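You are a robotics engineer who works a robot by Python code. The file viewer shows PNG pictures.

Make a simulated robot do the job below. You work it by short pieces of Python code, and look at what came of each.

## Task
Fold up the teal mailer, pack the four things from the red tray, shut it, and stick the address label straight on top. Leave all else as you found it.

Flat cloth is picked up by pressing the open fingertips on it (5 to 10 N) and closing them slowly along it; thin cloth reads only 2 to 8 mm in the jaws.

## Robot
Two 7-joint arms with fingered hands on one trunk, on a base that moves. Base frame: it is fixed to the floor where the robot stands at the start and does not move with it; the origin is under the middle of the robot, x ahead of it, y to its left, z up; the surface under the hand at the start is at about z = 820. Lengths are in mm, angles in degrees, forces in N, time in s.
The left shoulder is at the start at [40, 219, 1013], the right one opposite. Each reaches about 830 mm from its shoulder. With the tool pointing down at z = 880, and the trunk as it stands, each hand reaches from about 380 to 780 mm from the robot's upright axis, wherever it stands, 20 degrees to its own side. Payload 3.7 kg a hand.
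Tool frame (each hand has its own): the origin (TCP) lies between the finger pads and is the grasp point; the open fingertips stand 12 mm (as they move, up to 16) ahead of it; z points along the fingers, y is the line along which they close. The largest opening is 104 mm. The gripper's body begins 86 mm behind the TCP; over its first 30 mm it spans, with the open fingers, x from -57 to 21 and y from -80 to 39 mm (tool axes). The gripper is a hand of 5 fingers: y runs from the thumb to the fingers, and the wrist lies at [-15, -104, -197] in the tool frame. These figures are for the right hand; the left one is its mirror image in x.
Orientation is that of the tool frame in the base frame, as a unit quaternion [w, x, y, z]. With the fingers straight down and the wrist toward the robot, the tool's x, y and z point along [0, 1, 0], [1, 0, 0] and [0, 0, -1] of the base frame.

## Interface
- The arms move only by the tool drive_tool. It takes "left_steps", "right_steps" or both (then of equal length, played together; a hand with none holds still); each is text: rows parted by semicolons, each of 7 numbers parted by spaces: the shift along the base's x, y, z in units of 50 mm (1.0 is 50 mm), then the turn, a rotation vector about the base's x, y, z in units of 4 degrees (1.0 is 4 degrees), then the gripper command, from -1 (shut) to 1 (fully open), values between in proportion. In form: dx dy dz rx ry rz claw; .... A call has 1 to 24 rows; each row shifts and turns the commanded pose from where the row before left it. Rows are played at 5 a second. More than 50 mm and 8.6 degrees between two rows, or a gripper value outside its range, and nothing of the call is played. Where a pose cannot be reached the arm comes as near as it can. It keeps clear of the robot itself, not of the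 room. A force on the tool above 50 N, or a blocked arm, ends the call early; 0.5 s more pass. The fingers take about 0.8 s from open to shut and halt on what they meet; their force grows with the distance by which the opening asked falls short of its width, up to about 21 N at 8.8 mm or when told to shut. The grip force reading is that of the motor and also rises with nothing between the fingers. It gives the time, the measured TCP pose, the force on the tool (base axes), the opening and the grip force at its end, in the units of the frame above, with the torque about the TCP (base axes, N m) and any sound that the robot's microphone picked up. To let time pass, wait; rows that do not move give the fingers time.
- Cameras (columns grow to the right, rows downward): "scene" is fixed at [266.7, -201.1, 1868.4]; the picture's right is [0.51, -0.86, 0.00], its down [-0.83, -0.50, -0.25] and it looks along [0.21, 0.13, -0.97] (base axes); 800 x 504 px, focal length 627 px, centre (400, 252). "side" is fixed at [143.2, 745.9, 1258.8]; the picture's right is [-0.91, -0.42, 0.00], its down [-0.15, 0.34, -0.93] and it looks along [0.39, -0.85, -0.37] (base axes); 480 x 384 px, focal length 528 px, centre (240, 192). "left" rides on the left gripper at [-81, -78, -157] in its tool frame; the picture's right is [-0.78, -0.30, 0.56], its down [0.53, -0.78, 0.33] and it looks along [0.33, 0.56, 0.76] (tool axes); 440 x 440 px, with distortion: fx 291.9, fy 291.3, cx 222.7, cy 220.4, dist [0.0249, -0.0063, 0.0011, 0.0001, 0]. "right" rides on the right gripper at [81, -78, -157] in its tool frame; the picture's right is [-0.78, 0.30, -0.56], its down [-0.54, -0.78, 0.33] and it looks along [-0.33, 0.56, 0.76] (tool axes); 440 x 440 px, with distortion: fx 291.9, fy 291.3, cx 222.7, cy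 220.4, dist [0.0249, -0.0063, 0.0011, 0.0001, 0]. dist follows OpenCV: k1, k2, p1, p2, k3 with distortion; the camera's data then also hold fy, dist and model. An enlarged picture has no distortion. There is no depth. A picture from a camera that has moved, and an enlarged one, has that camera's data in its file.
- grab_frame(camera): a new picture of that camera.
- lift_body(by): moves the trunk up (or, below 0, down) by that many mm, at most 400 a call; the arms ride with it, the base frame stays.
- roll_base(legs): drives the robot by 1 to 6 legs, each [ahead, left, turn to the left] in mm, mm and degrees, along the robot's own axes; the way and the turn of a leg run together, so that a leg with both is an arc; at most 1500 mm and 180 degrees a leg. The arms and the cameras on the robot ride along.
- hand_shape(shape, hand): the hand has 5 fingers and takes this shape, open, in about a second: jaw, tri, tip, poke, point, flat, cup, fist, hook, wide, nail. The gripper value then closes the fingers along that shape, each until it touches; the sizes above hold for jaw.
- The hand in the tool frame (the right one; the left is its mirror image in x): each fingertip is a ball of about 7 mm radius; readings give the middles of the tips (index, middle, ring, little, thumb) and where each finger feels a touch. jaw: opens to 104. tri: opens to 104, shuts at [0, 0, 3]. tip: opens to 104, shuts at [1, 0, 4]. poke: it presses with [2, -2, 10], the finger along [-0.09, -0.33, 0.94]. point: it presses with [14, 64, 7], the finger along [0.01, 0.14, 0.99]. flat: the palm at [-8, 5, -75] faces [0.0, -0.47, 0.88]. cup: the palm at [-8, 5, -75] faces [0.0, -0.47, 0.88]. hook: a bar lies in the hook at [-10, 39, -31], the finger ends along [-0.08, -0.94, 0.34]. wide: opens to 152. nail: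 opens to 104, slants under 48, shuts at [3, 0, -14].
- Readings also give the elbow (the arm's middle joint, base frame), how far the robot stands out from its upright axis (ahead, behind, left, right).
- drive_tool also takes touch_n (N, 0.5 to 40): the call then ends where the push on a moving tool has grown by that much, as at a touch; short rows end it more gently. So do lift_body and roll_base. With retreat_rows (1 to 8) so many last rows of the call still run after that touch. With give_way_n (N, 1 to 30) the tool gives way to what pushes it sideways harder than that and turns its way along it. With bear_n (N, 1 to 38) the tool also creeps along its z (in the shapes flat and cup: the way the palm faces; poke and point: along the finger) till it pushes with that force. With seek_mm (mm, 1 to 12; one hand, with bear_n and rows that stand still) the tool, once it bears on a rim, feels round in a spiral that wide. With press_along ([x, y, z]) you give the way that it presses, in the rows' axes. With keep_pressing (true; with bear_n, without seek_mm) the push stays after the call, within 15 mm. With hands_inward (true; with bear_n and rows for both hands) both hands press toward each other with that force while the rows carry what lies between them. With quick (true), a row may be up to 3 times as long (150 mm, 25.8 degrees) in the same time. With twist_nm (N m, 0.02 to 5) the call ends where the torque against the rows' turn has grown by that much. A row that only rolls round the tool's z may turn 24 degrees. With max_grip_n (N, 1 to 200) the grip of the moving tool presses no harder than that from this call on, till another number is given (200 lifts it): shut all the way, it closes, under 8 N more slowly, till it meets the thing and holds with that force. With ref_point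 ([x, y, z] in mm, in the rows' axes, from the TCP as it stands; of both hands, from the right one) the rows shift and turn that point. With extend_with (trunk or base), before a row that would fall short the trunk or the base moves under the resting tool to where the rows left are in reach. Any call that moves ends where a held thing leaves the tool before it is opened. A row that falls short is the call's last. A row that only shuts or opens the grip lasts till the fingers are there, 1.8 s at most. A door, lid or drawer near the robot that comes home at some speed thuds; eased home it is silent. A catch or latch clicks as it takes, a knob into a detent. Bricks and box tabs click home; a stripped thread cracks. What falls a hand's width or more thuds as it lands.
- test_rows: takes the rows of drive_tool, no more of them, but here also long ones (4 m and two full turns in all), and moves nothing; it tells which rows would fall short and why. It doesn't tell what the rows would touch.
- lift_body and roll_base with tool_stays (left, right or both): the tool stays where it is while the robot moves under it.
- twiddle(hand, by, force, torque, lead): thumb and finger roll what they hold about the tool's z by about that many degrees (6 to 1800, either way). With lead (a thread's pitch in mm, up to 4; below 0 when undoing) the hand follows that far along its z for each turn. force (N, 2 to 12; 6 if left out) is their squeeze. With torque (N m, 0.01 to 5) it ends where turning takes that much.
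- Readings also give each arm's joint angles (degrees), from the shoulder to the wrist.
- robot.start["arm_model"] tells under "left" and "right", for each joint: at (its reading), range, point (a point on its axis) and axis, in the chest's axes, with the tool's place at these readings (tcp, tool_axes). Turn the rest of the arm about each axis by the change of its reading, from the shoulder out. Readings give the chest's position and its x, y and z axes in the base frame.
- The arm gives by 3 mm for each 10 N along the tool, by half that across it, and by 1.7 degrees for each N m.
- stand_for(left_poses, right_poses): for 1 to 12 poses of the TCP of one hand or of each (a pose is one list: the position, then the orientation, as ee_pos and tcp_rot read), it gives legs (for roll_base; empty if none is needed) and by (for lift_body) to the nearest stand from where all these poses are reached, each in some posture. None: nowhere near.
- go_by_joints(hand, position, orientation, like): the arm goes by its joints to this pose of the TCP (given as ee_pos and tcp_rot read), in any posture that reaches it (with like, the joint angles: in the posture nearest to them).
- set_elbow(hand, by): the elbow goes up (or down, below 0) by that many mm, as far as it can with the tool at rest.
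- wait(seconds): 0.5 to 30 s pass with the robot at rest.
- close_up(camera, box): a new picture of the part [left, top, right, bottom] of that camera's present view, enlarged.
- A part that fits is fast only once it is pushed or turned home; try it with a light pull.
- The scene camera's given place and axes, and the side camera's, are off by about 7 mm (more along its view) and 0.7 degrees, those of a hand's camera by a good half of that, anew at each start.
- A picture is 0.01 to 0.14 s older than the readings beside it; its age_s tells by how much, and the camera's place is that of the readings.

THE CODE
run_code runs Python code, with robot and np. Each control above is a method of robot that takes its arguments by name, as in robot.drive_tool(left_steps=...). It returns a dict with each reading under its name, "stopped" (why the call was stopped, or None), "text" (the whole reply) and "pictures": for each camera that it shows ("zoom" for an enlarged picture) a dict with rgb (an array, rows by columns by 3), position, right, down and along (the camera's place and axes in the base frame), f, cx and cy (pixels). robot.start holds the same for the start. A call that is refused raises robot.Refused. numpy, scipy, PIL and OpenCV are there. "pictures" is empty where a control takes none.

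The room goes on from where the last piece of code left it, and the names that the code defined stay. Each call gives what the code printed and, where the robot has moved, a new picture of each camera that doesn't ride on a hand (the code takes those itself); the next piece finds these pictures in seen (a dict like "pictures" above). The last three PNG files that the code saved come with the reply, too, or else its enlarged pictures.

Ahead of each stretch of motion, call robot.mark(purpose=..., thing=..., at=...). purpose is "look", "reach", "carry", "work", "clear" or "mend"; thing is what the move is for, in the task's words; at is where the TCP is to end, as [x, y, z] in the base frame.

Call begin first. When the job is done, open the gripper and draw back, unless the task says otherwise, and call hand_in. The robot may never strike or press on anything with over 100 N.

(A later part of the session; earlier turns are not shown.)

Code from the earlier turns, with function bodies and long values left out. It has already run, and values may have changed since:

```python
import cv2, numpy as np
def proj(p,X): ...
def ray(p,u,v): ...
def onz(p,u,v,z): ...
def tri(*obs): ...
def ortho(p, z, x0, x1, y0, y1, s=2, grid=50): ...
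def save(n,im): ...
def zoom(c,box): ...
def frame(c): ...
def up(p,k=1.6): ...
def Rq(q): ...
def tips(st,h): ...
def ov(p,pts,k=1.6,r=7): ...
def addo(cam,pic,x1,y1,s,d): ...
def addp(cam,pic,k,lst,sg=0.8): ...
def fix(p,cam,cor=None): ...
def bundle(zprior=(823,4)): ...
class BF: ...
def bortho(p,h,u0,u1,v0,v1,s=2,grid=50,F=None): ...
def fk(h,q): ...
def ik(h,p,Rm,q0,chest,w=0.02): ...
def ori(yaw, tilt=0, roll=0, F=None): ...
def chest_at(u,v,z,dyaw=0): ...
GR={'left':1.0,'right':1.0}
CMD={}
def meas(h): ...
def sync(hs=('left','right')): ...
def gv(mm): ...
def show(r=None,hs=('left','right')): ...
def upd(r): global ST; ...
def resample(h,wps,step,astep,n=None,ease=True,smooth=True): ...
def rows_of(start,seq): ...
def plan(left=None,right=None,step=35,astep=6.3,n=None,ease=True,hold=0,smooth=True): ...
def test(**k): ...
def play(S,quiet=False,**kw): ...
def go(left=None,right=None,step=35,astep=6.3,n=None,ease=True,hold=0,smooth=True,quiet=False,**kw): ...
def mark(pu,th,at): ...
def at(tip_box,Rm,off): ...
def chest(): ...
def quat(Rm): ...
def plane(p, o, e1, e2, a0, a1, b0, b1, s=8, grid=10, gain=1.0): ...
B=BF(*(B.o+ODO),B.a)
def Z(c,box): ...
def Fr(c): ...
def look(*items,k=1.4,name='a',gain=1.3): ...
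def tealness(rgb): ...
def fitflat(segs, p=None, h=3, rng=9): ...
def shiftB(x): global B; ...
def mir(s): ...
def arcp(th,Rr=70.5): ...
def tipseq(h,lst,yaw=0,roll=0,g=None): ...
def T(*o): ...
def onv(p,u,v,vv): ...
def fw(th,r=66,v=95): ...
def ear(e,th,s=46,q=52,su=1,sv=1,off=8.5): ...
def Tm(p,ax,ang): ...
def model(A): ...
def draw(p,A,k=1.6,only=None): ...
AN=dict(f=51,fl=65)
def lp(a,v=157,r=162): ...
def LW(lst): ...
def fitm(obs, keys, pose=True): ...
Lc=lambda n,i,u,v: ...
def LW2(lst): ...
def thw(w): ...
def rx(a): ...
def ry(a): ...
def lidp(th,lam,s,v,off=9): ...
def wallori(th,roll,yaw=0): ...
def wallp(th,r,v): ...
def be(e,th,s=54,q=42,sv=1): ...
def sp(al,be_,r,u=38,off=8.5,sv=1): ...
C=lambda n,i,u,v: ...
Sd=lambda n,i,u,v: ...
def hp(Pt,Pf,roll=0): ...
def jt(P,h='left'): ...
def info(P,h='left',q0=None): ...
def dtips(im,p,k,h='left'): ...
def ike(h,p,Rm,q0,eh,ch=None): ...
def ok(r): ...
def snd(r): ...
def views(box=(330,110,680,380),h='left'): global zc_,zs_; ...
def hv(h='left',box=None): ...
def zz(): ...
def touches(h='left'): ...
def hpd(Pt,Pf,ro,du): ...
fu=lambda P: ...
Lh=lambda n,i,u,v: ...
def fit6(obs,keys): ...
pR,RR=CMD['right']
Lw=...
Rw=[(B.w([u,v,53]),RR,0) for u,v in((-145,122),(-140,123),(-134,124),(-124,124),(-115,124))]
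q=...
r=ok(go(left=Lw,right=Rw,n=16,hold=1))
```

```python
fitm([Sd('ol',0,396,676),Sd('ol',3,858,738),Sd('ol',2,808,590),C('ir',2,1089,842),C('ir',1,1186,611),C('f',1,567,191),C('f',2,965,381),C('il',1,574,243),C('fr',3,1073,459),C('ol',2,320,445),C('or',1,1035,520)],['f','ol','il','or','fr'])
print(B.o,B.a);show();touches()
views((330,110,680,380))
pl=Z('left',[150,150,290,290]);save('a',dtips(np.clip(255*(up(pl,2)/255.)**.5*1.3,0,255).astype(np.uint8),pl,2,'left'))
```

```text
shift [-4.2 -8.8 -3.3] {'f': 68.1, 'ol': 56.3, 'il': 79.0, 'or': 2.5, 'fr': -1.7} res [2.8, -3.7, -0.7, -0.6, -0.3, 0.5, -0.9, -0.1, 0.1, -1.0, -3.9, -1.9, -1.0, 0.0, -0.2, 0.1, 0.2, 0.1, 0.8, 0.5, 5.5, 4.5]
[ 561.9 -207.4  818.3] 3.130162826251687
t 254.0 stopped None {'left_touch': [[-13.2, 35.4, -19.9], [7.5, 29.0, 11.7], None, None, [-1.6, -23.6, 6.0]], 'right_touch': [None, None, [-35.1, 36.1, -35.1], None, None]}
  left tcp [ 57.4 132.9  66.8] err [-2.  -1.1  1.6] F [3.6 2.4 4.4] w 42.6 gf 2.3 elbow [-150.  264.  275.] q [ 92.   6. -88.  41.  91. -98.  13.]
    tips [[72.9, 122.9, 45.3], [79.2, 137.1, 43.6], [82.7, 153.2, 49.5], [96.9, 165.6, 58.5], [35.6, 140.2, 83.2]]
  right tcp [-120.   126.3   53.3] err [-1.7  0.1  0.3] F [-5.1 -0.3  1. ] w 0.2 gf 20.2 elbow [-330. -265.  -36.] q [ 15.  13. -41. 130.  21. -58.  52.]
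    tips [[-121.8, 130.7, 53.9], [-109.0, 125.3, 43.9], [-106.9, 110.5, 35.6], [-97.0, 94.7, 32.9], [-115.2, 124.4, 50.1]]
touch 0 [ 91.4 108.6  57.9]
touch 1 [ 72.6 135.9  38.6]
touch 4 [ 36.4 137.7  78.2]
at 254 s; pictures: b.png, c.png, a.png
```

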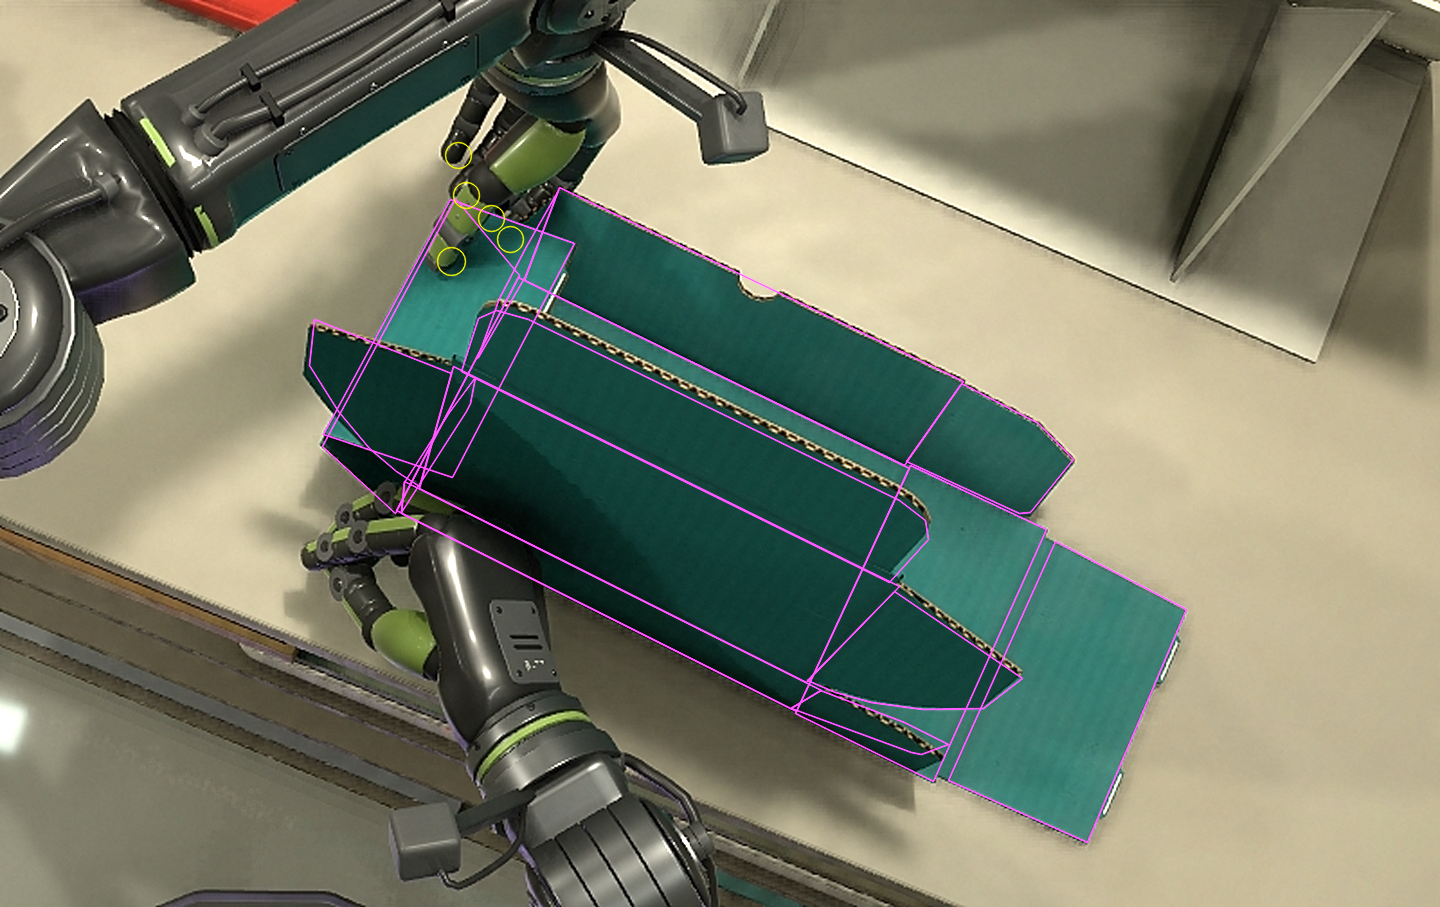

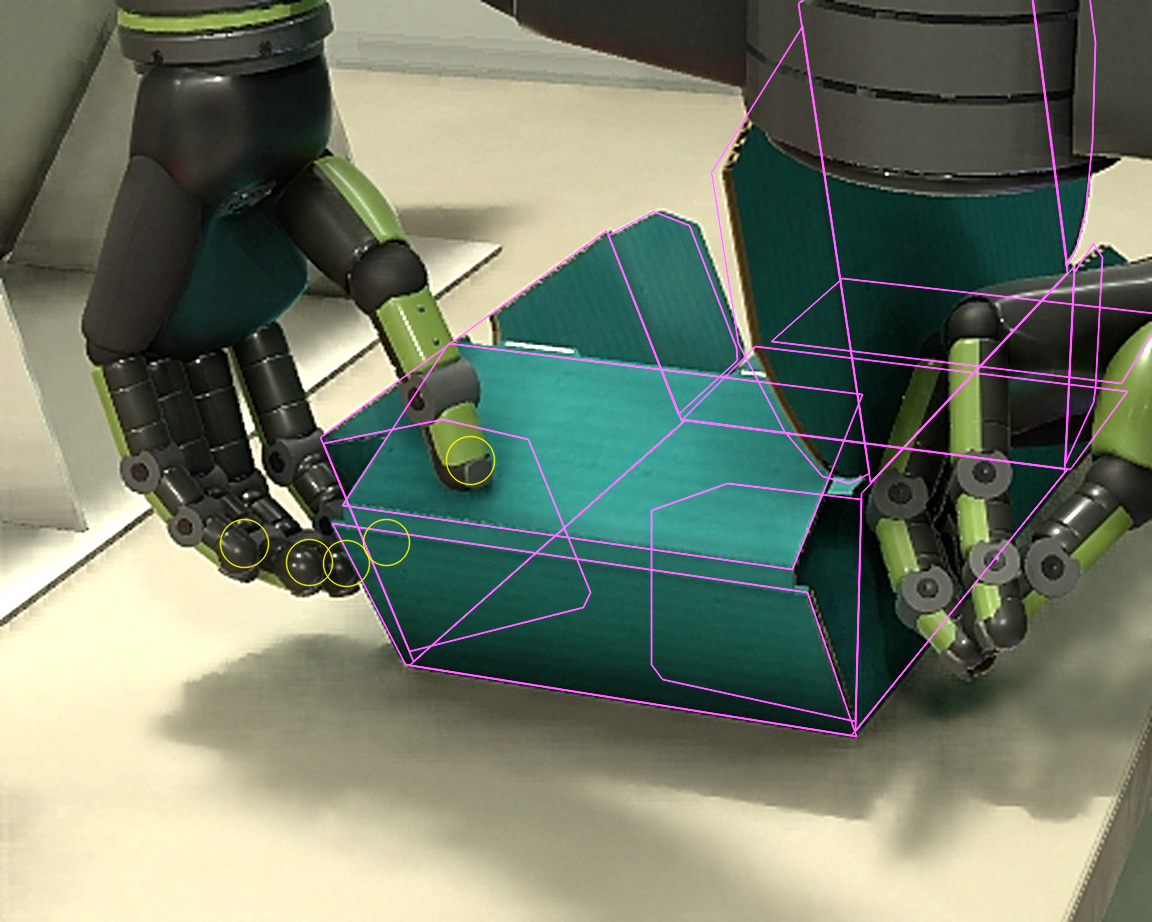

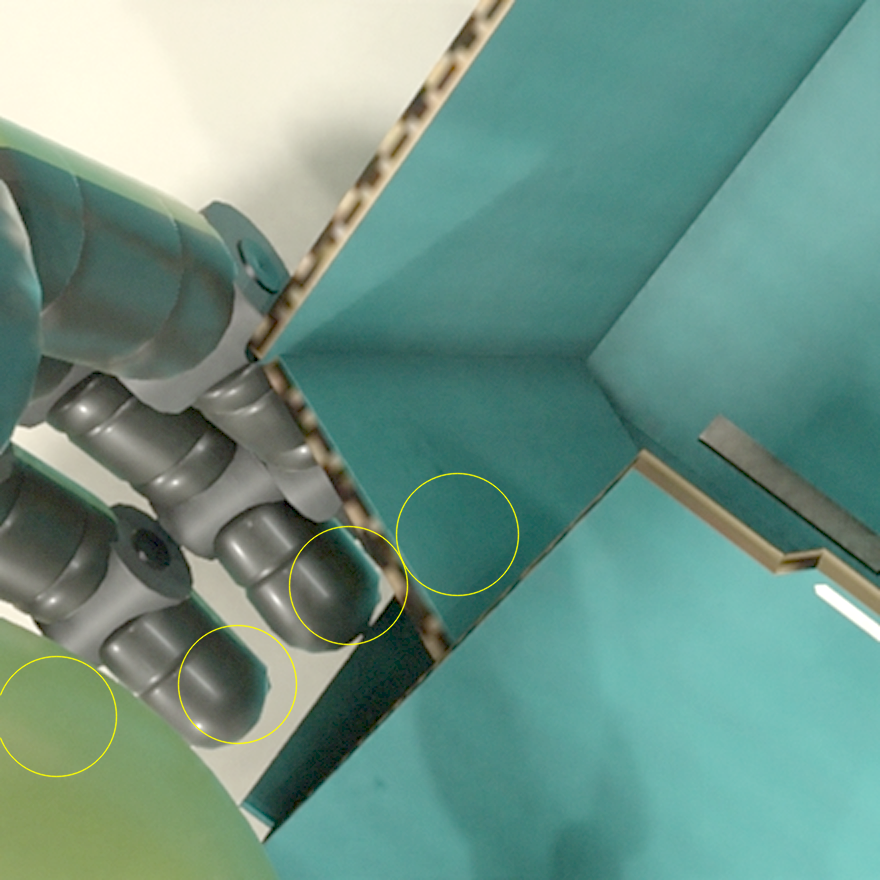

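```python
def hpi(Pt,Pi,roll,h='left'):
    Pf=np.array(Pi,float)
    for _ in range(6):
        P=hp(Pt,Pf,roll);Pf=Pf+np.array(Pi)-jt(P,h)[0]
    return hp(Pt,Pf,roll)
pR,RR=CMD['right'];print(B.l(pR),jt((CMD['left'][0],CMD['left'][1],46)).round(0).tolist())
Lw=[hpi((36,141,81),(92,124,44),0),hpi((36,141,81),(112,122,44),0),hpi((36,141,81),(114,105,44),-3),hpi((36,141,81),(110,90,44),-6)]
Rw=[(B.w([u,v,53]),RR,0) for u,v in((-126,126),(-130,126),(-131,126),(-131,126))]
L2=[hpi((36,141,80),(93,90,44),-8),hpi((36,141,78),(77,90,44),-10)]
R2=[(B.w([u,v,53]),RR,0) for u,v in((-125,126),(-118,126))]
q=None
for P in Lw+L2+[hpi((20,174,80),(77,90,44),-10),hpi((15,110,91),(77,90,44),-12)]: q=info(P,'left',q)
robot.mark(purpose='mend',thing='teal mailer: front wall upright',at=L2[-1][0].tolist())
r=ok(go(left=Lw+L2,right=Rw+R2,n=20,hold=1));snd(r);touches();touches('right')
AN.update(f=88,b=89,lid=10)
views((330,110,680,380)); pl=hv('left')
```

```text
[-118.3  126.1   53. ] [[77.0, 122.0, 43.0], [82.0, 139.0, 42.0], [90.0, 154.0, 45.0], [103.0, 166.0, 56.0], [36.0, 141.0, 83.0], [115.0, 133.0, 281.0], [80.0, 43.0, 234.0]]
w 55 [[92, 124, 44], [95, 141, 44], [101, 156, 46], [111, 170, 60], [36, 141, 81], [85, 147, 287], [68, 52, 240]] q [92, 15, -87, 58, 87, -89, 27] e 0.0 elb [-157.  312.  270.]
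w 72 [[112, 122, 44], [115, 139, 44], [120, 155, 47], [128, 169, 61], [36, 141, 81], [68, 151, 288], [58, 55, 241]] q [91, 19, -87, 65, 83, -84, 32] e 0.0 elb [-163.  331.  270.]
w 79 [[114, 105, 44], [119, 121, 43], [127, 136, 45], [138, 149, 59], [36, 141, 81], [69, 156, 286], [44, 60, 244]] q [90, 19, -85, 65, 85, -81, 22] e 0.0 elb [-164.  333.  264.]
w 83 [[110, 90, 44], [118, 105, 42], [128, 118, 44], [140, 131, 56], [36, 141, 81], [75, 159, 285], [35, 67, 247]] q [89, 19, -83, 63, 89, -80, 12] e 0.0 elb [-163.  330.  258.]
w 70 [[93, 90, 44], [102, 104, 41], [114, 117, 42], [128, 128, 54], [36, 141, 80], [85, 158, 283], [33, 70, 249]] q [89, 17, -82, 59, 92, -84, 4] e 0.0 elb [-159.  319.  257.]
w 59 [[77, 90, 44], [88, 103, 41], [101, 114, 41], [117, 123, 53], [36, 141, 78], [94, 153, 281], [29, 73, 249]] q [89, 14, -82, 54, 94, -88, -5] e 0.0 elb [-155.  306.  256.]
w 94 [[77, 90, 44], [89, 101, 41], [104, 110, 41], [120, 119, 53], [20, 174, 80], [71, 189, 280], [0, 114, 250]] q [86, 23, -79, 66, 95, -83, -10] e 0.0 elb [-172.  352.  245.]
w 66 [[77, 90, 44], [78, 107, 41], [83, 123, 41], [93, 139, 50], [15, 110, 91], [89, 151, 284], [76, 49, 253]] q [89, 15, -83, 57, 94, -90, 32] e 0.0 elb [-157.  311.  260.]
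t 258.5 stopped None {'left_touch': [[-9.1, 35.1, 6.5], None, None, None, [0.1, -30.0, 8.1]], 'right_touch': [None, None, [-34.5, 36.0, -35.0], None, None]}
  left tcp [ 60.1 115.4  64.1] err [ 0.2 -1.6  0.7] F [ 3.6 -0.3  2.4] w 56.6 gf 4.6 elbow [-156.  305.  261.] q [ 90.  14. -84.  54.  96. -87.  -4.]
    tips [[78.2, 87.3, 42.9], [87.6, 101.5, 42.9], [97.4, 114.7, 43.4], [114.5, 123.1, 51.3], [37.5, 136.6, 77.2]]
  right tcp [-117.9  127.    53.6] err [0.1 1.  0.6] F [-2.6  0.1  0.6] w 0.2 gf 20.9 elbow [-328. -268.  -38.] q [ 16.  14. -41. 130.  21. -58.  53.]
    tips [[-119.7, 131.5, 54.2], [-106.8, 126.1, 44.2], [-104.5, 111.4, 36.1], [-94.8, 95.5, 33.1], [-113.1, 125.2, 50.4]]
sound: []
touch 0 [72.8 87.7 43.4]
touch 4 [ 38.1 136.2  71.2]
touch 2 [-70.1  90.3  62.8]
at 259 s; pictures: scene, side, b.png, c.png, a.png
```

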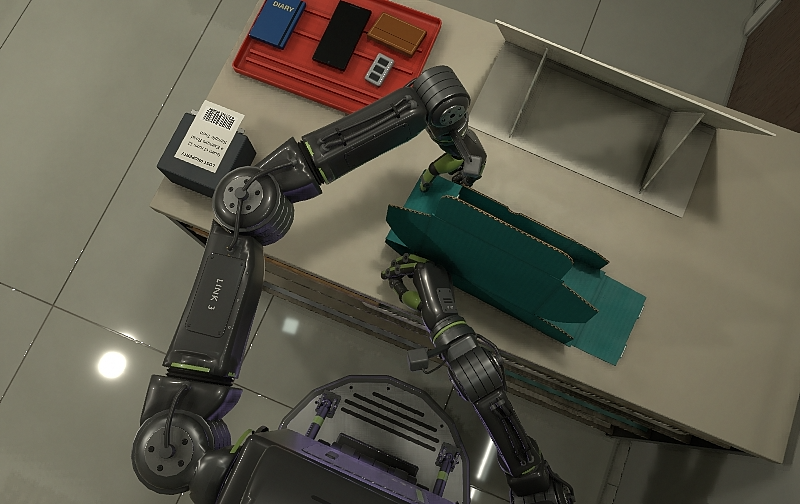

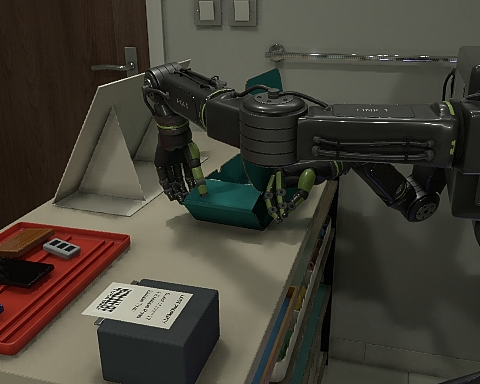

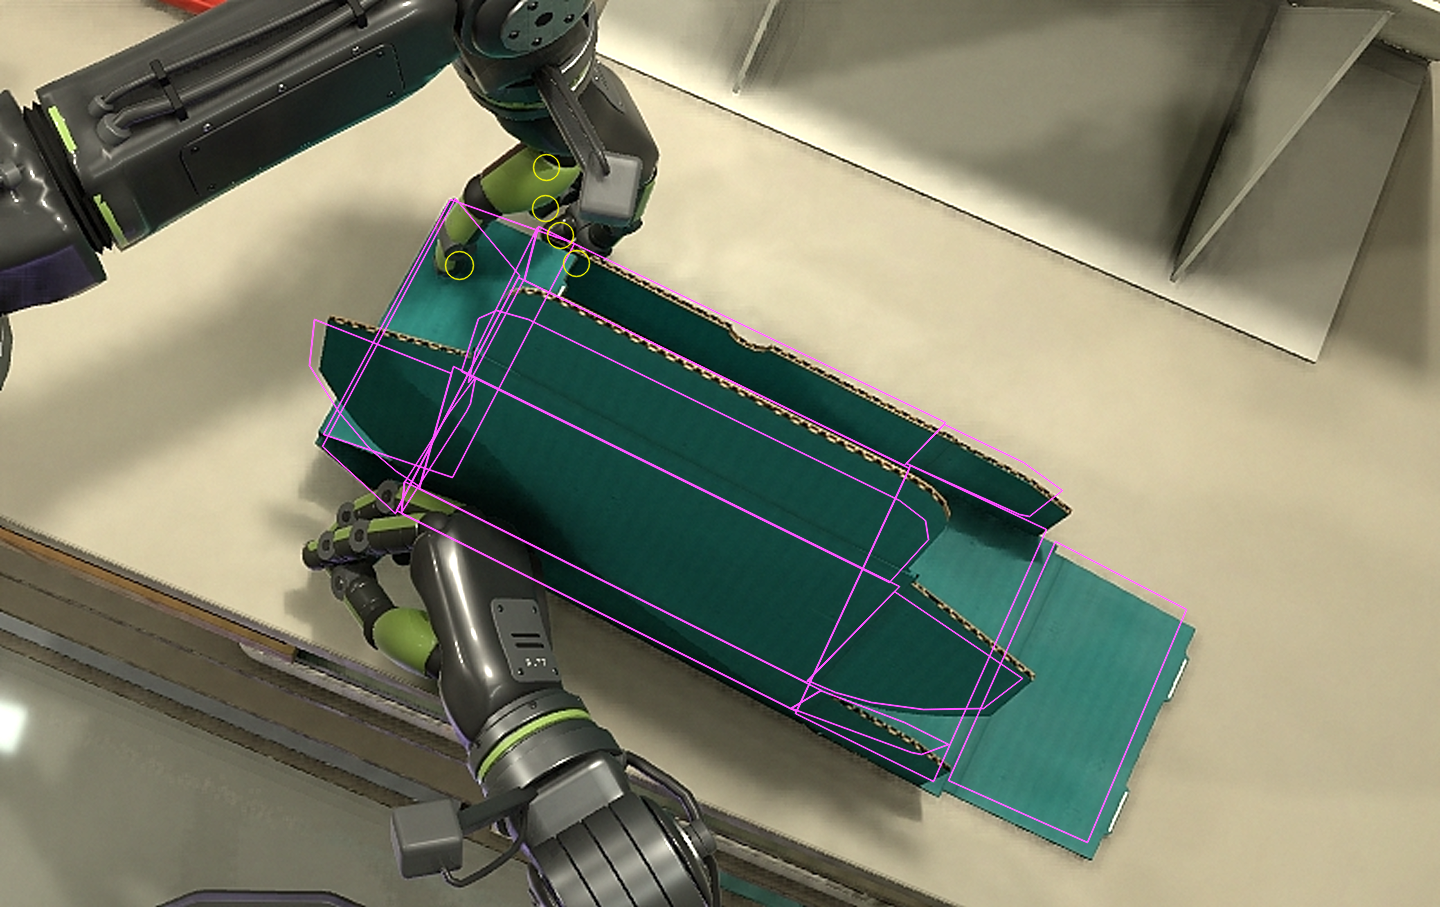

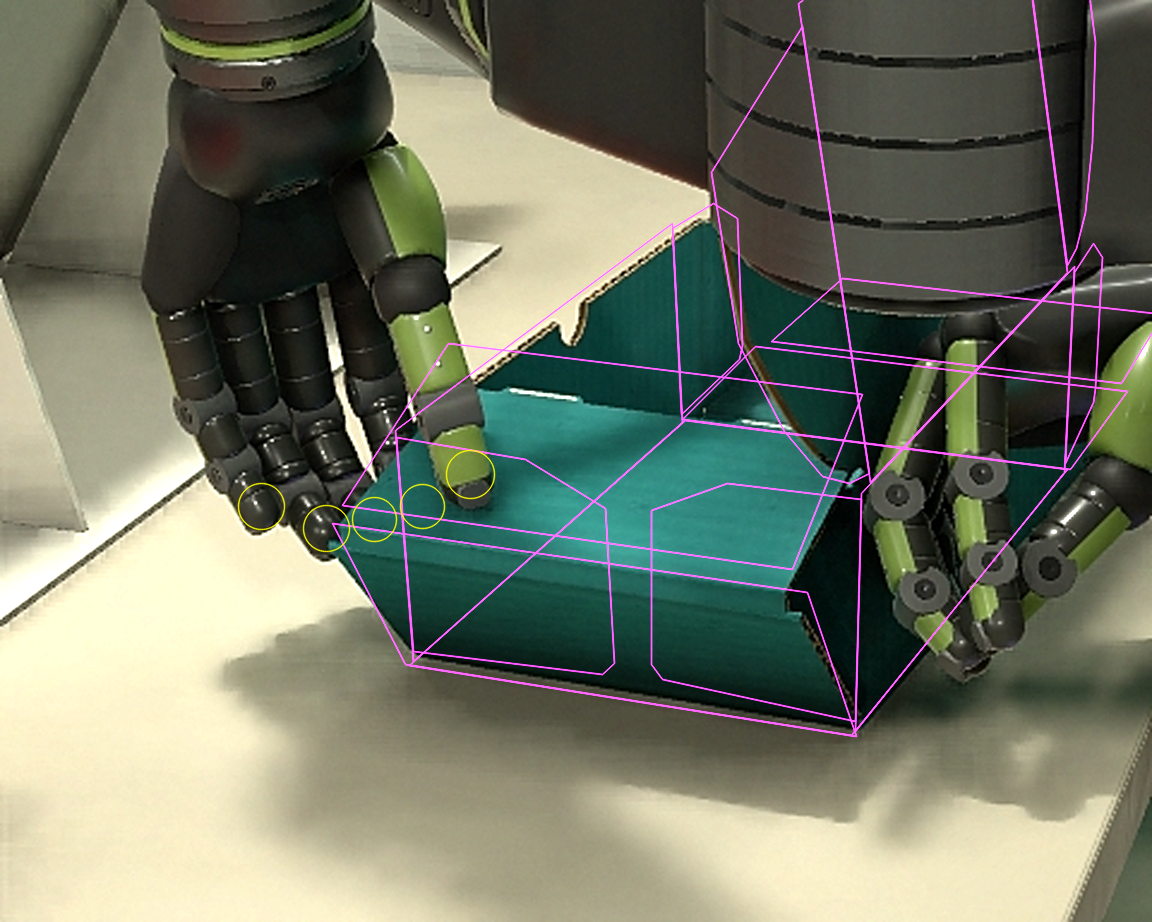

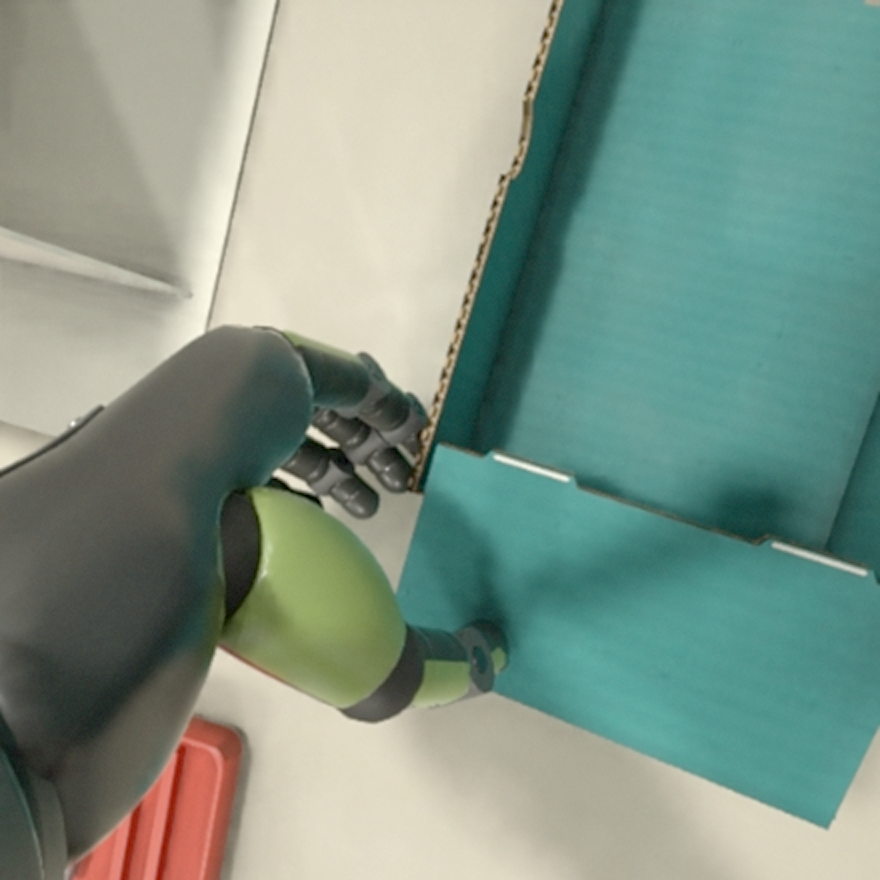

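```python
AN.update(ol=50,il=82,lid=13)
fitm([Sd('ol',0,415,660),Sd('ol',3,858,728),Sd('ol',2,800,614),Sd('ol',1,330,545),C('ir',2,1092,860),C('ir',1,1195,628),C('f',2,946,438),C('il',1,577,253),C('fr',3,1071,510),C('ol',2,317,441),C('or',1,1049,540)],['f','ol','il','or','fr'])
print(B.o,B.a);show();touches();touches('right')
views((330,110,680,380))
pl=Fr('left');save('a',dtips(draw(pl,AN,2,['ol','il','f','base']),pl,2,'left'))
```

```text
shift [-2.1 -5.1 -1.2] {'f': 89.1, 'ol': 49.6, 'il': 91.8, 'or': 4.0, 'fr': -1.4} res [-0.3, -1.4, 0.2, 0.8, -0.5, -0.1, -0.4, -1.6, -0.8, -0.7, 0.0, -0.6, 3.5, 0.5, -1.9, 0.3, -1.2, -0.4, -0.1, 1.1, 2.5, 2.1]
[ 560.1 -212.7  818.3] 1.9191149189081593
t 258.5 stopped None {'left_touch': [[-9.1, 35.1, 6.5], None, None, None, [0.1, -30.0, 8.1]], 'right_touch': [None, None, [-34.5, 36.0, -35.0], None, None]}
  left tcp [ 59.6 121.8  64.1] err [ 0.2 -1.6  0.7] F [ 3.6 -0.2  2.4] w 56.6 gf 4.6 elbow [-160.  307.  261.] q [ 90.  14. -84.  54.  96. -87.  -4.]
    tips [[78.4, 94.1, 42.9], [87.4, 108.5, 42.9], [97.0, 122.0, 43.4], [114.0, 130.6, 51.3], [36.7, 142.5, 77.2]]
  right tcp [-118.5  129.7   53.6] err [0.1 1.  0.6] F [-2.6  0.1  0.6] w 0.2 gf 20.9 elbow [-320. -269.  -38.] q [ 16.  14. -41. 130.  21. -58.  53.]
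    tips [[-120.4, 134.1, 54.2], [-107.4, 129.0, 44.2], [-104.8, 114.3, 36.1], [-94.8, 98.7, 33.1], [-113.7, 127.9, 50.4]]
touch 0 [72.9 94.4 43.4]
touch 4 [ 37.2 142.1  71.2]
touch 2 [-70.   94.   62.8]
at 259 s; pictures: b.png, c.png, a.png
```

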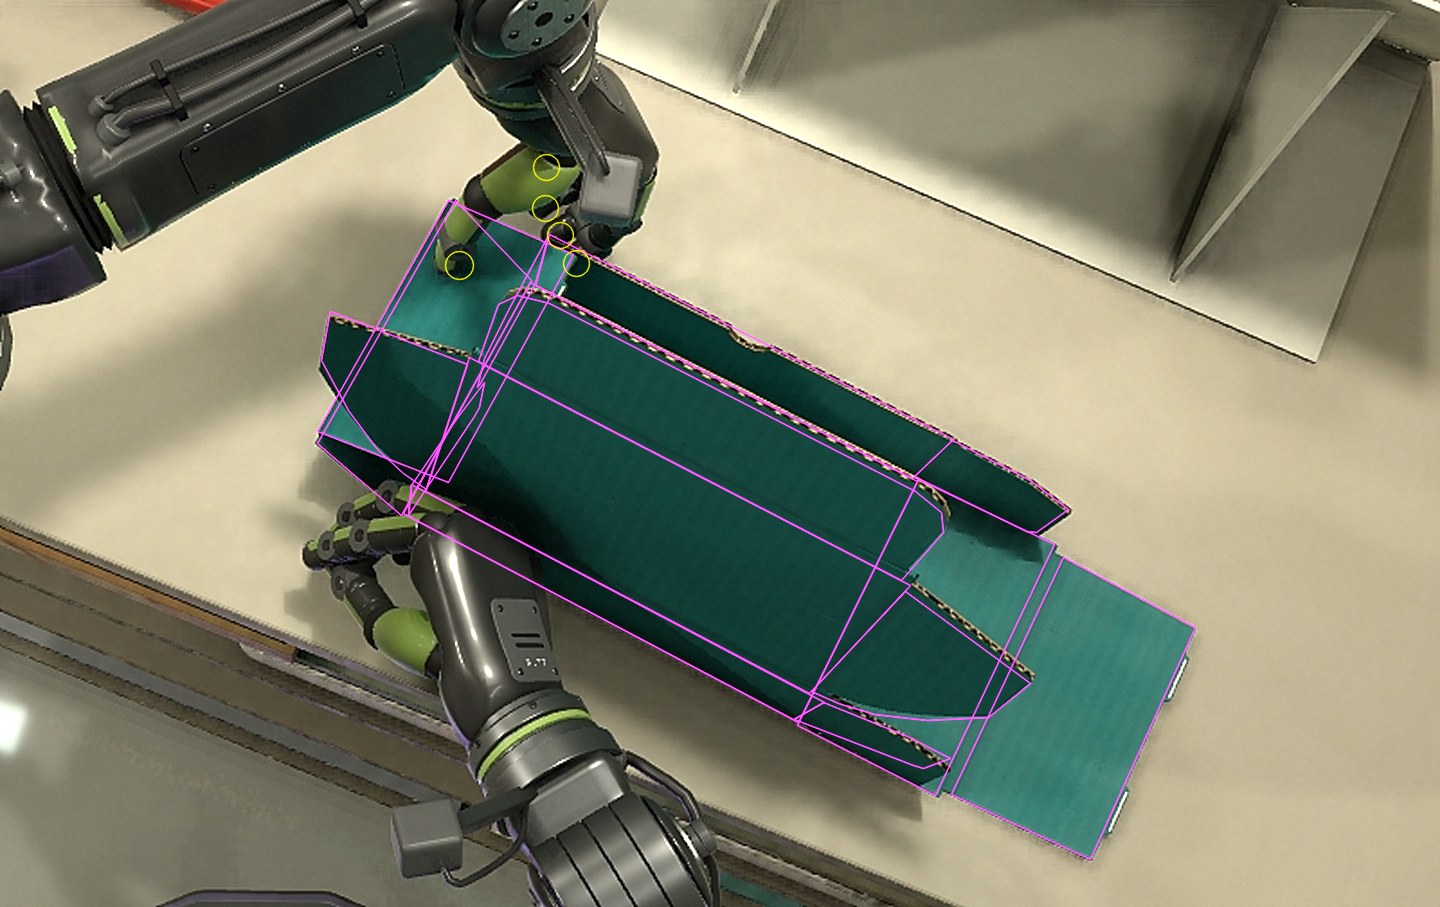

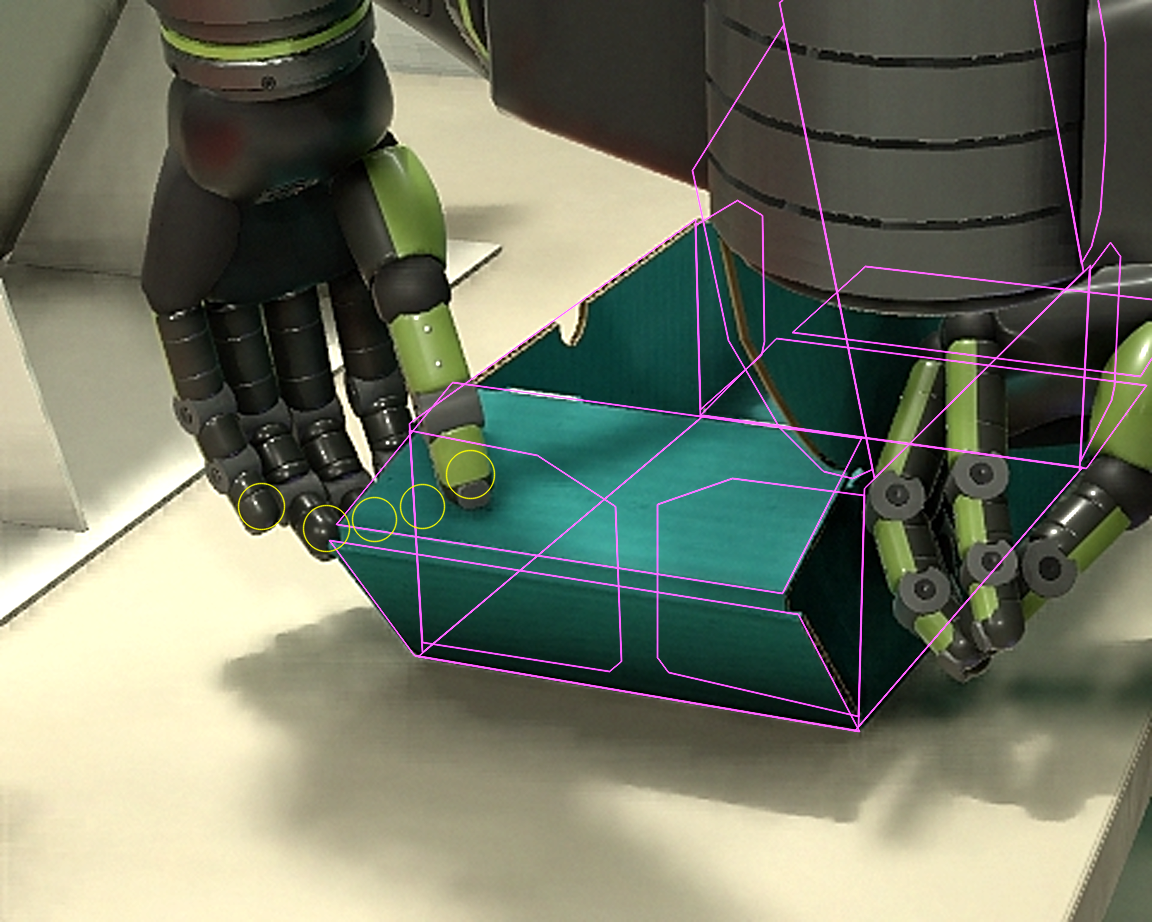

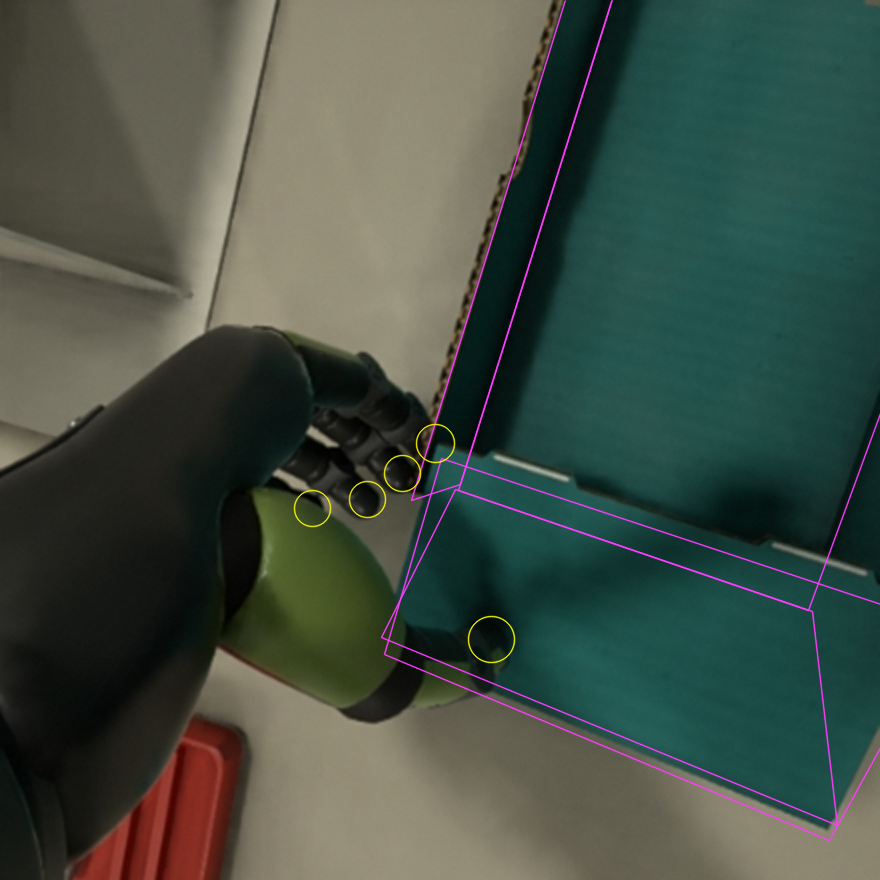

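```python
pR,RR=CMD['right']
I=(75.5,95,44)
TH=[(35,146,90),(29,163,85),(24,177,75),(23,176,67),(22,159,76),(21,145,83),(20,130,88),(19,114,90),(18,110,91)]
Lw=[hpi(t,I,-11) for t in TH]
Rw=[(B.w([-116,129,53]),RR,0)]*len(Lw)
q=None
for P in Lw[::2]: q=info(P,'left',q)
robot.mark(purpose='work',thing='teal mailer: raise left side wall against the ears',at=Lw[-1][0].tolist())
S=plan(left=Lw,n=22,hold=1);S['right']=[(pR+(B.w([-116,129,53])-pR)*min(1,(i+1)/3),RR,GR['right']) for i in range(len(S['left']))]
r=ok(play(S));snd(r);touches();touches('right')
AN.update(ol=89,il=78,sl=22)
views((330,110,680,380)); pl=hv('left')
```

```text
w 66 [[75, 95, 44], [86, 108, 41], [99, 119, 41], [116, 127, 51], [35, 146, 90], [115, 138, 284], [48, 62, 252]] q [91, 6, -86, 41, 96, -95, -10] e 0.0 elb [-149.  264.  267.]
w 87 [[75, 95, 44], [88, 106, 40], [103, 115, 41], [119, 123, 52], [24, 177, 75], [73, 200, 275], [0, 126, 247]] q [86, 23, -79, 65, 97, -82, -14] e 0.0 elb [-176.  353.  243.]
w 75 [[75, 95, 44], [86, 108, 41], [100, 118, 41], [115, 129, 52], [22, 159, 76], [71, 185, 278], [9, 102, 249]] q [87, 21, -81, 65, 95, -82, -3] e 0.0 elb [-173.  346.  248.]
w 65 [[75, 95, 44], [81, 111, 41], [90, 125, 41], [103, 139, 51], [20, 130, 88], [94, 152, 284], [56, 57, 252]] q [90, 13, -84, 54, 95, -90, 15] e 0.0 elb [-157.  302.  263.]
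w 62 [[75, 95, 44], [76, 112, 41], [80, 128, 41], [89, 145, 51], [18, 110, 91], [95, 151, 283], [87, 50, 250]] q [90, 13, -85, 53, 96, -92, 33] e 0.0 elb [-157.  301.  264.]
t 263.7 stopped stopped in row 23 (left hand): the held thing left the tool; the commanded pose is now the measured one {'left_touch': [[-7.3, 37.2, 7.4], None, None, None, None], 'right_touch': [None, None, [-35.2, 35.2, -37.2], None, None]}
  left tcp [ 51.2 105.1  70. ] err [0. 0. 0.] F [ 4.6 -0.4  0. ] w 63.2 gf 0.1 elbow [-158.  298.  269.] q [ 91.  12. -87.  52.  97. -91.  32.]
    tips [[80.1, 93.8, 41.5], [78.5, 111.2, 41.5], [82.3, 128.2, 40.4], [90.7, 143.8, 47.3], [20.3, 109.7, 92.3]]
  right tcp [-118.   128.3   53.4] err [0. 0. 0.] F [-3.8 -0.1  0. ] w 0.2 gf 21.1 elbow [-323. -273.  -33.] q [ 15.  13. -41. 130.  20. -58.  53.]
    tips [[-119.9, 132.7, 54.0], [-107.0, 127.5, 44.0], [-104.4, 112.8, 35.9], [-94.6, 97.1, 33.0], [-113.3, 126.5, 50.2]]
Traceback (most recent call last):
  File "code129", line 10, in <module>
    r=ok(play(S));snd(r);touches();touches('right')
  File "code89", line 3, in ok
    raise RuntimeError('stop: '+r['text'][-400:])
RuntimeError: stop: the tool's z of: [40.0, -40.0]
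trunk travel left (down, up): [-318.0, 153.0]
robot x, y, heading: [75.1, -231.4, 7.4]
stands out: [648.0, 390.0, 335.0, 353.0]
chest position: [78.3, -230.7, 1079.7]
chest axes: [[0.9915, 0.13, -0.0019], [-0.13, 0.9915, 0.0], [0.0019, 0.0003, 1.0]]
stops so far: 1
stopped in row 23 (left hand): the held thing left the tool; the commanded pose is now the measured one
at 264 s; pictures: scene, side
```

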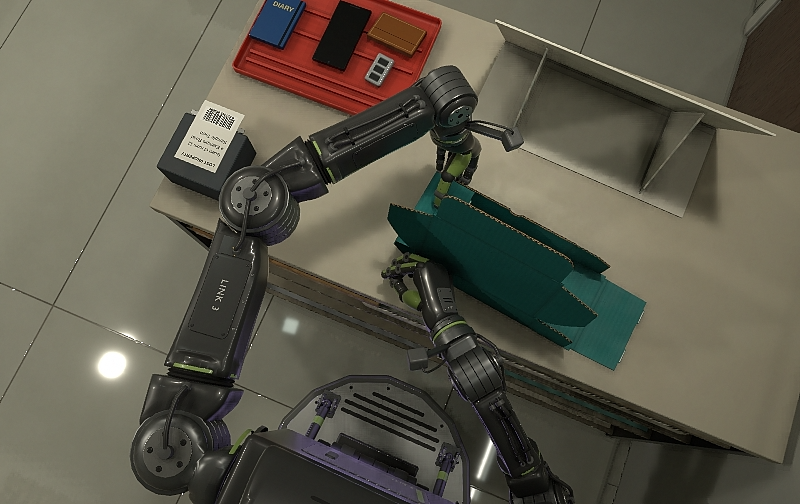

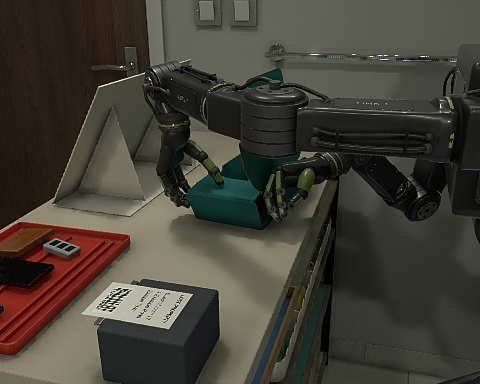

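```python
AN.update(ol=65,il=78,sl=22)
views((330,110,680,380)); pl=hv('left');print(GR)
```

```text
{'left': np.float64(0.1831698144999372), 'right': np.float64(-1.0)}
at 264 s; pictures: b.png, c.png, a.png
```

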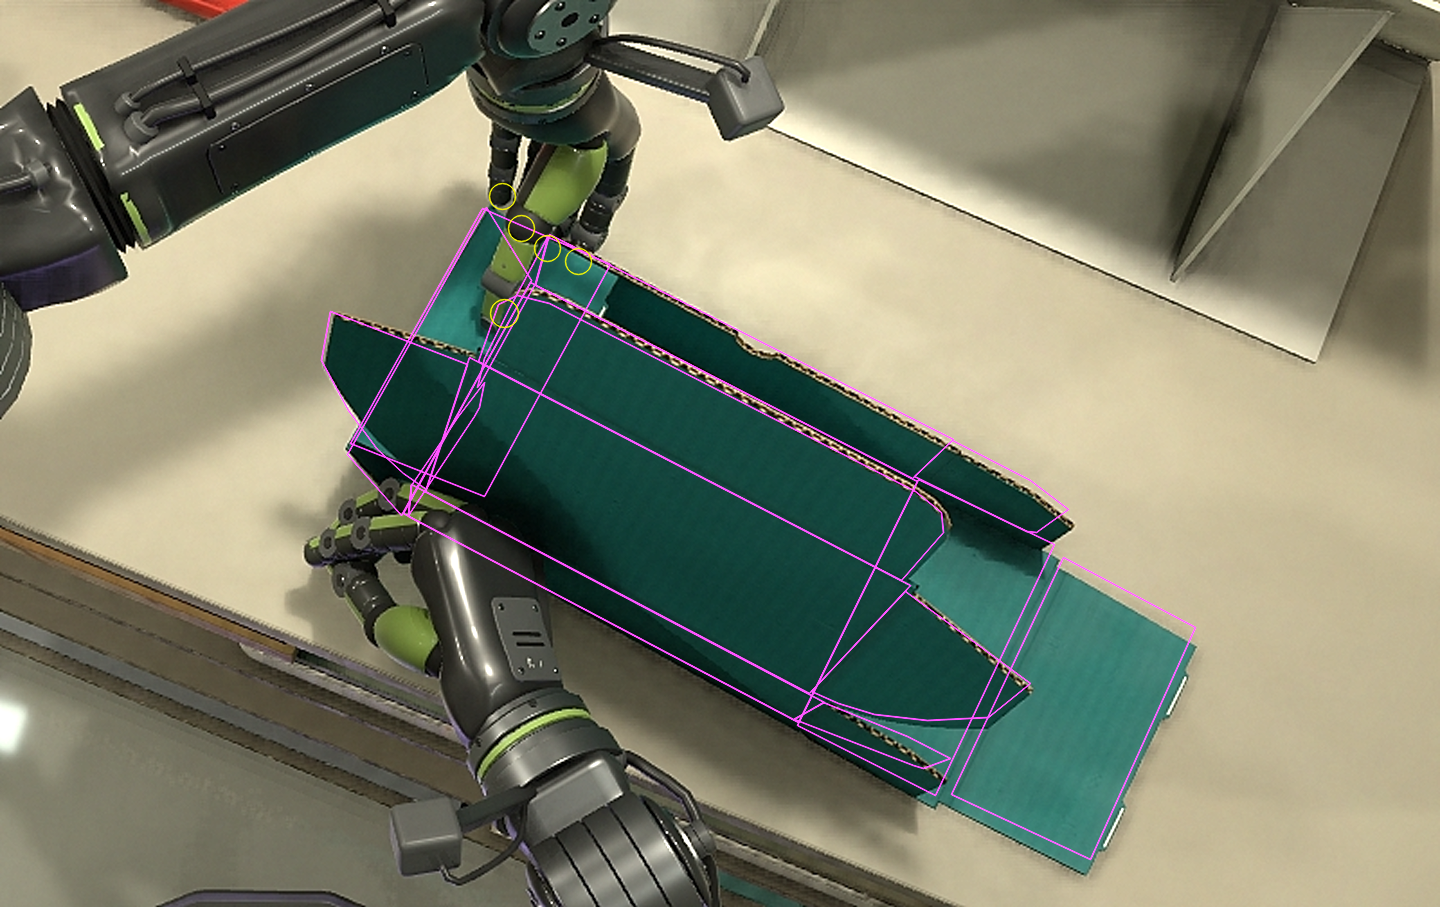

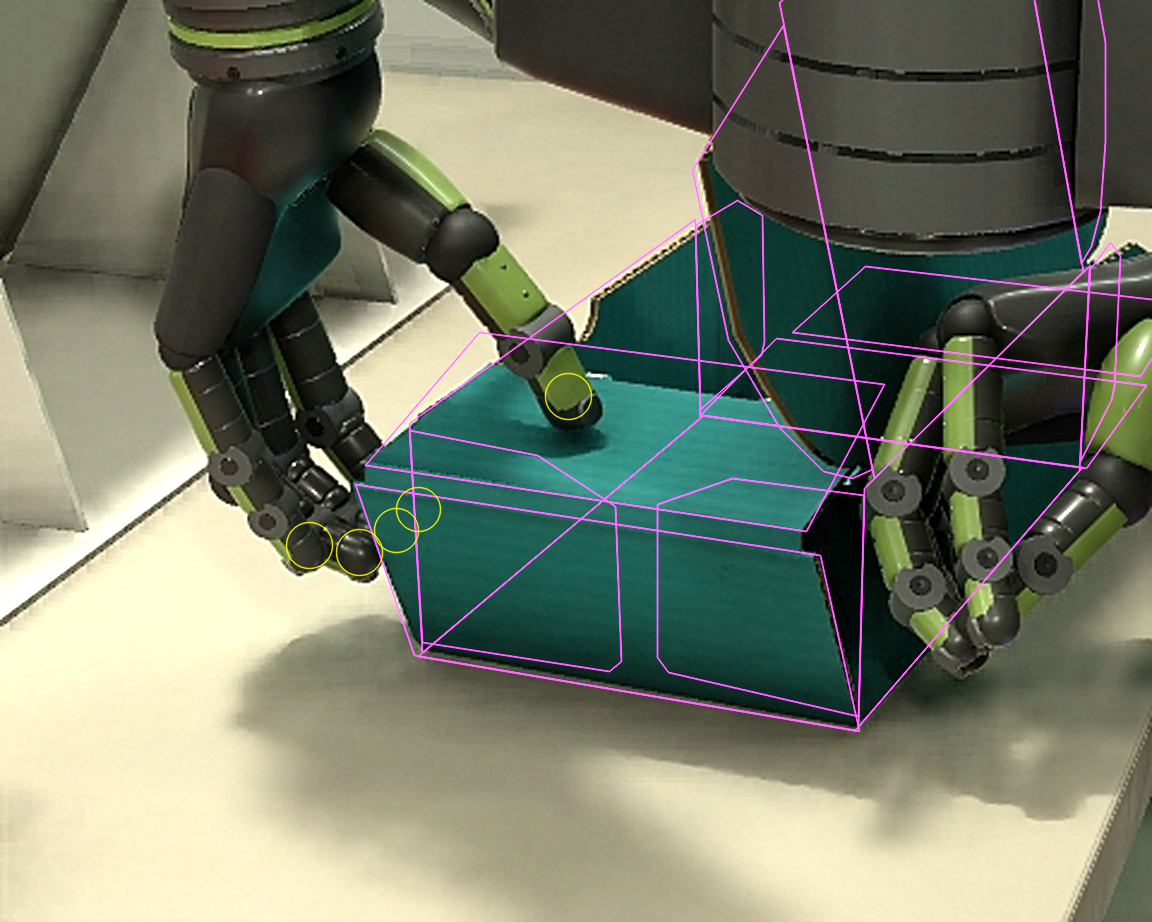

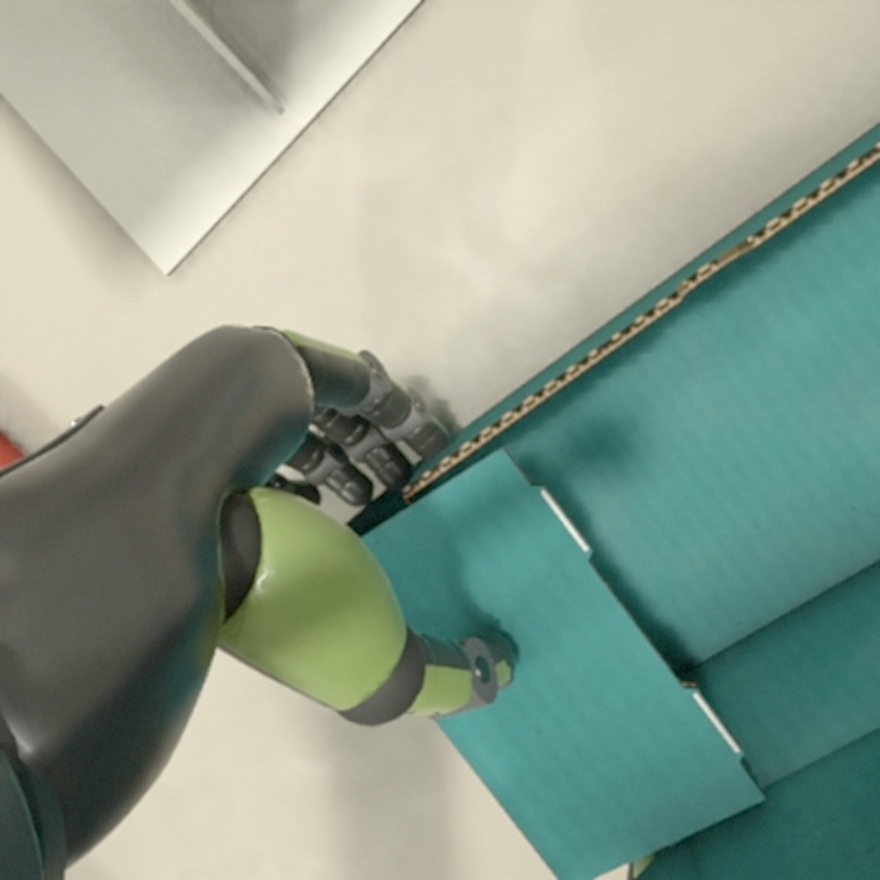

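```python
fitm([Sd('ol',0,420,652),Sd('ol',3,858,725),Sd('ol',2,814,553),Sd('ol',1,365,483),C('ir',2,1088,875),C('ir',1,1195,646),C('f',2,950,452),C('fr',3,1074,524),C('ol',2,347,451),C('or',1,1051,556)],['f','ol','or','fr'])
show()
pR,RR=CMD['right']
I=(75,96,44)
TH=[(21,135,95),(22,152,90),(22,158,79),(21,145,81),(20,131,84),(19,117,85)]
Lw=[hpi(t,I,-11) for t in TH]
robot.mark(purpose='mend',thing='teal mailer: raise left side wall against the ears',at=Lw[-1][0].tolist())
S=plan(left=Lw,n=16,hold=2);S['right']=[(pR+B.R@np.array([2.5,0,0])*min(1,(i+1)/3),RR,GR['right']) for i in range(len(S['left']))]
r=ok(play(S));snd(r);touches();touches('right')
AN.update(ol=89,il=78,sl=22)
views((330,110,680,380)); pl=hv('left')
```

```text
shift [-2.6 -1.9 -1.3] {'f': 89.8, 'ol': 64.5, 'or': 4.6, 'fr': -2.6} res [-0.2, -0.4, 0.2, 1.6, 0.8, 0.7, -2.3, -0.5, -1.7, -0.3, 0.2, -0.9, 2.2, 0.5, -1.9, -0.4, 0.1, 0.5, 2.1, 1.3]
t 263.7 stopped stopped in row 23 (left hand): the held thing left the tool; the commanded pose is now the measured one {'left_touch': [[-7.3, 37.2, 7.4], None, None, None, None], 'right_touch': [None, None, [-35.2, 35.2, -37.2], None, None]}
  left tcp [ 51.3 108.2  70. ] err [0. 0. 0.] F [ 4.6 -0.2  0. ] w 63.2 gf 0.1 elbow [-163.  296.  269.] q [ 91.  12. -87.  52.  97. -91.  32.]
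    tips [[80.4, 97.6, 41.5], [78.4, 115.0, 41.5], [81.8, 132.1, 40.4], [89.9, 147.8, 47.3], [20.3, 112.1, 92.3]]
  right tcp [-118.4  127.5   53.4] err [0. 0. 0.] F [-3.8 -0.2  0. ] w 0.2 gf 21.1 elbow [-314. -278.  -33.] q [ 15.  13. -41. 130.  20. -58.  53.]
    tips [[-120.4, 131.9, 54.0], [-107.4, 127.0, 44.0], [-104.5, 112.3, 35.9], [-94.3, 96.8, 33.0], [-113.6, 125.8, 50.2]]
t 267.5 stopped None {'left_mean force': [4.93, 2.83, 4.15], 'left_touch': [[-6.7, 38.8, 7.7], [9.4, 35.9, 6.4], None, None, [0.1, -35.3, 6.1]], 'right_mean force': [-4.99, -1.82, -0.67], 'right_touch': [None, None, [-34.8, 36.4, -42.3], None, None]}
  left tcp [ 51.2 109.5  67.5] err [ 1.8 -0.1  0.9] F [4.8 2.1 4.9] w 66.0 gf 5.3 elbow [-166.  303.  263.] q [ 90.  14. -85.  56.  94. -89.  26.]
    tips [[80.8, 94.4, 40.9], [83.2, 111.9, 38.9], [85.4, 129.0, 42.1], [96.6, 142.7, 49.8], [20.2, 120.7, 86.5]]
  right tcp [-117.3  127.8   54.4] err [-1.4  0.3  1. ] F [-5.4 -2.3 -0.4] w 0.2 gf 21.7 elbow [-314. -271.  -38.] q [ 15.  14. -41. 129.  20. -58.  53.]
    tips [[-119.3, 132.2, 55.0], [-106.3, 127.2, 44.9], [-103.9, 112.0, 36.1], [-93.3, 97.0, 33.9], [-112.5, 126.1, 51.2]]
sound: []
touch 0 [76.3 94.3 40.2]
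touch 1 [ 77.2 110.7  40.3]
touch 4 [ 19.6 117.   82.8]
touch 2 [-67.6  87.   68.1]
at 268 s; pictures: scene, side, b.png, c.png, a.png
```

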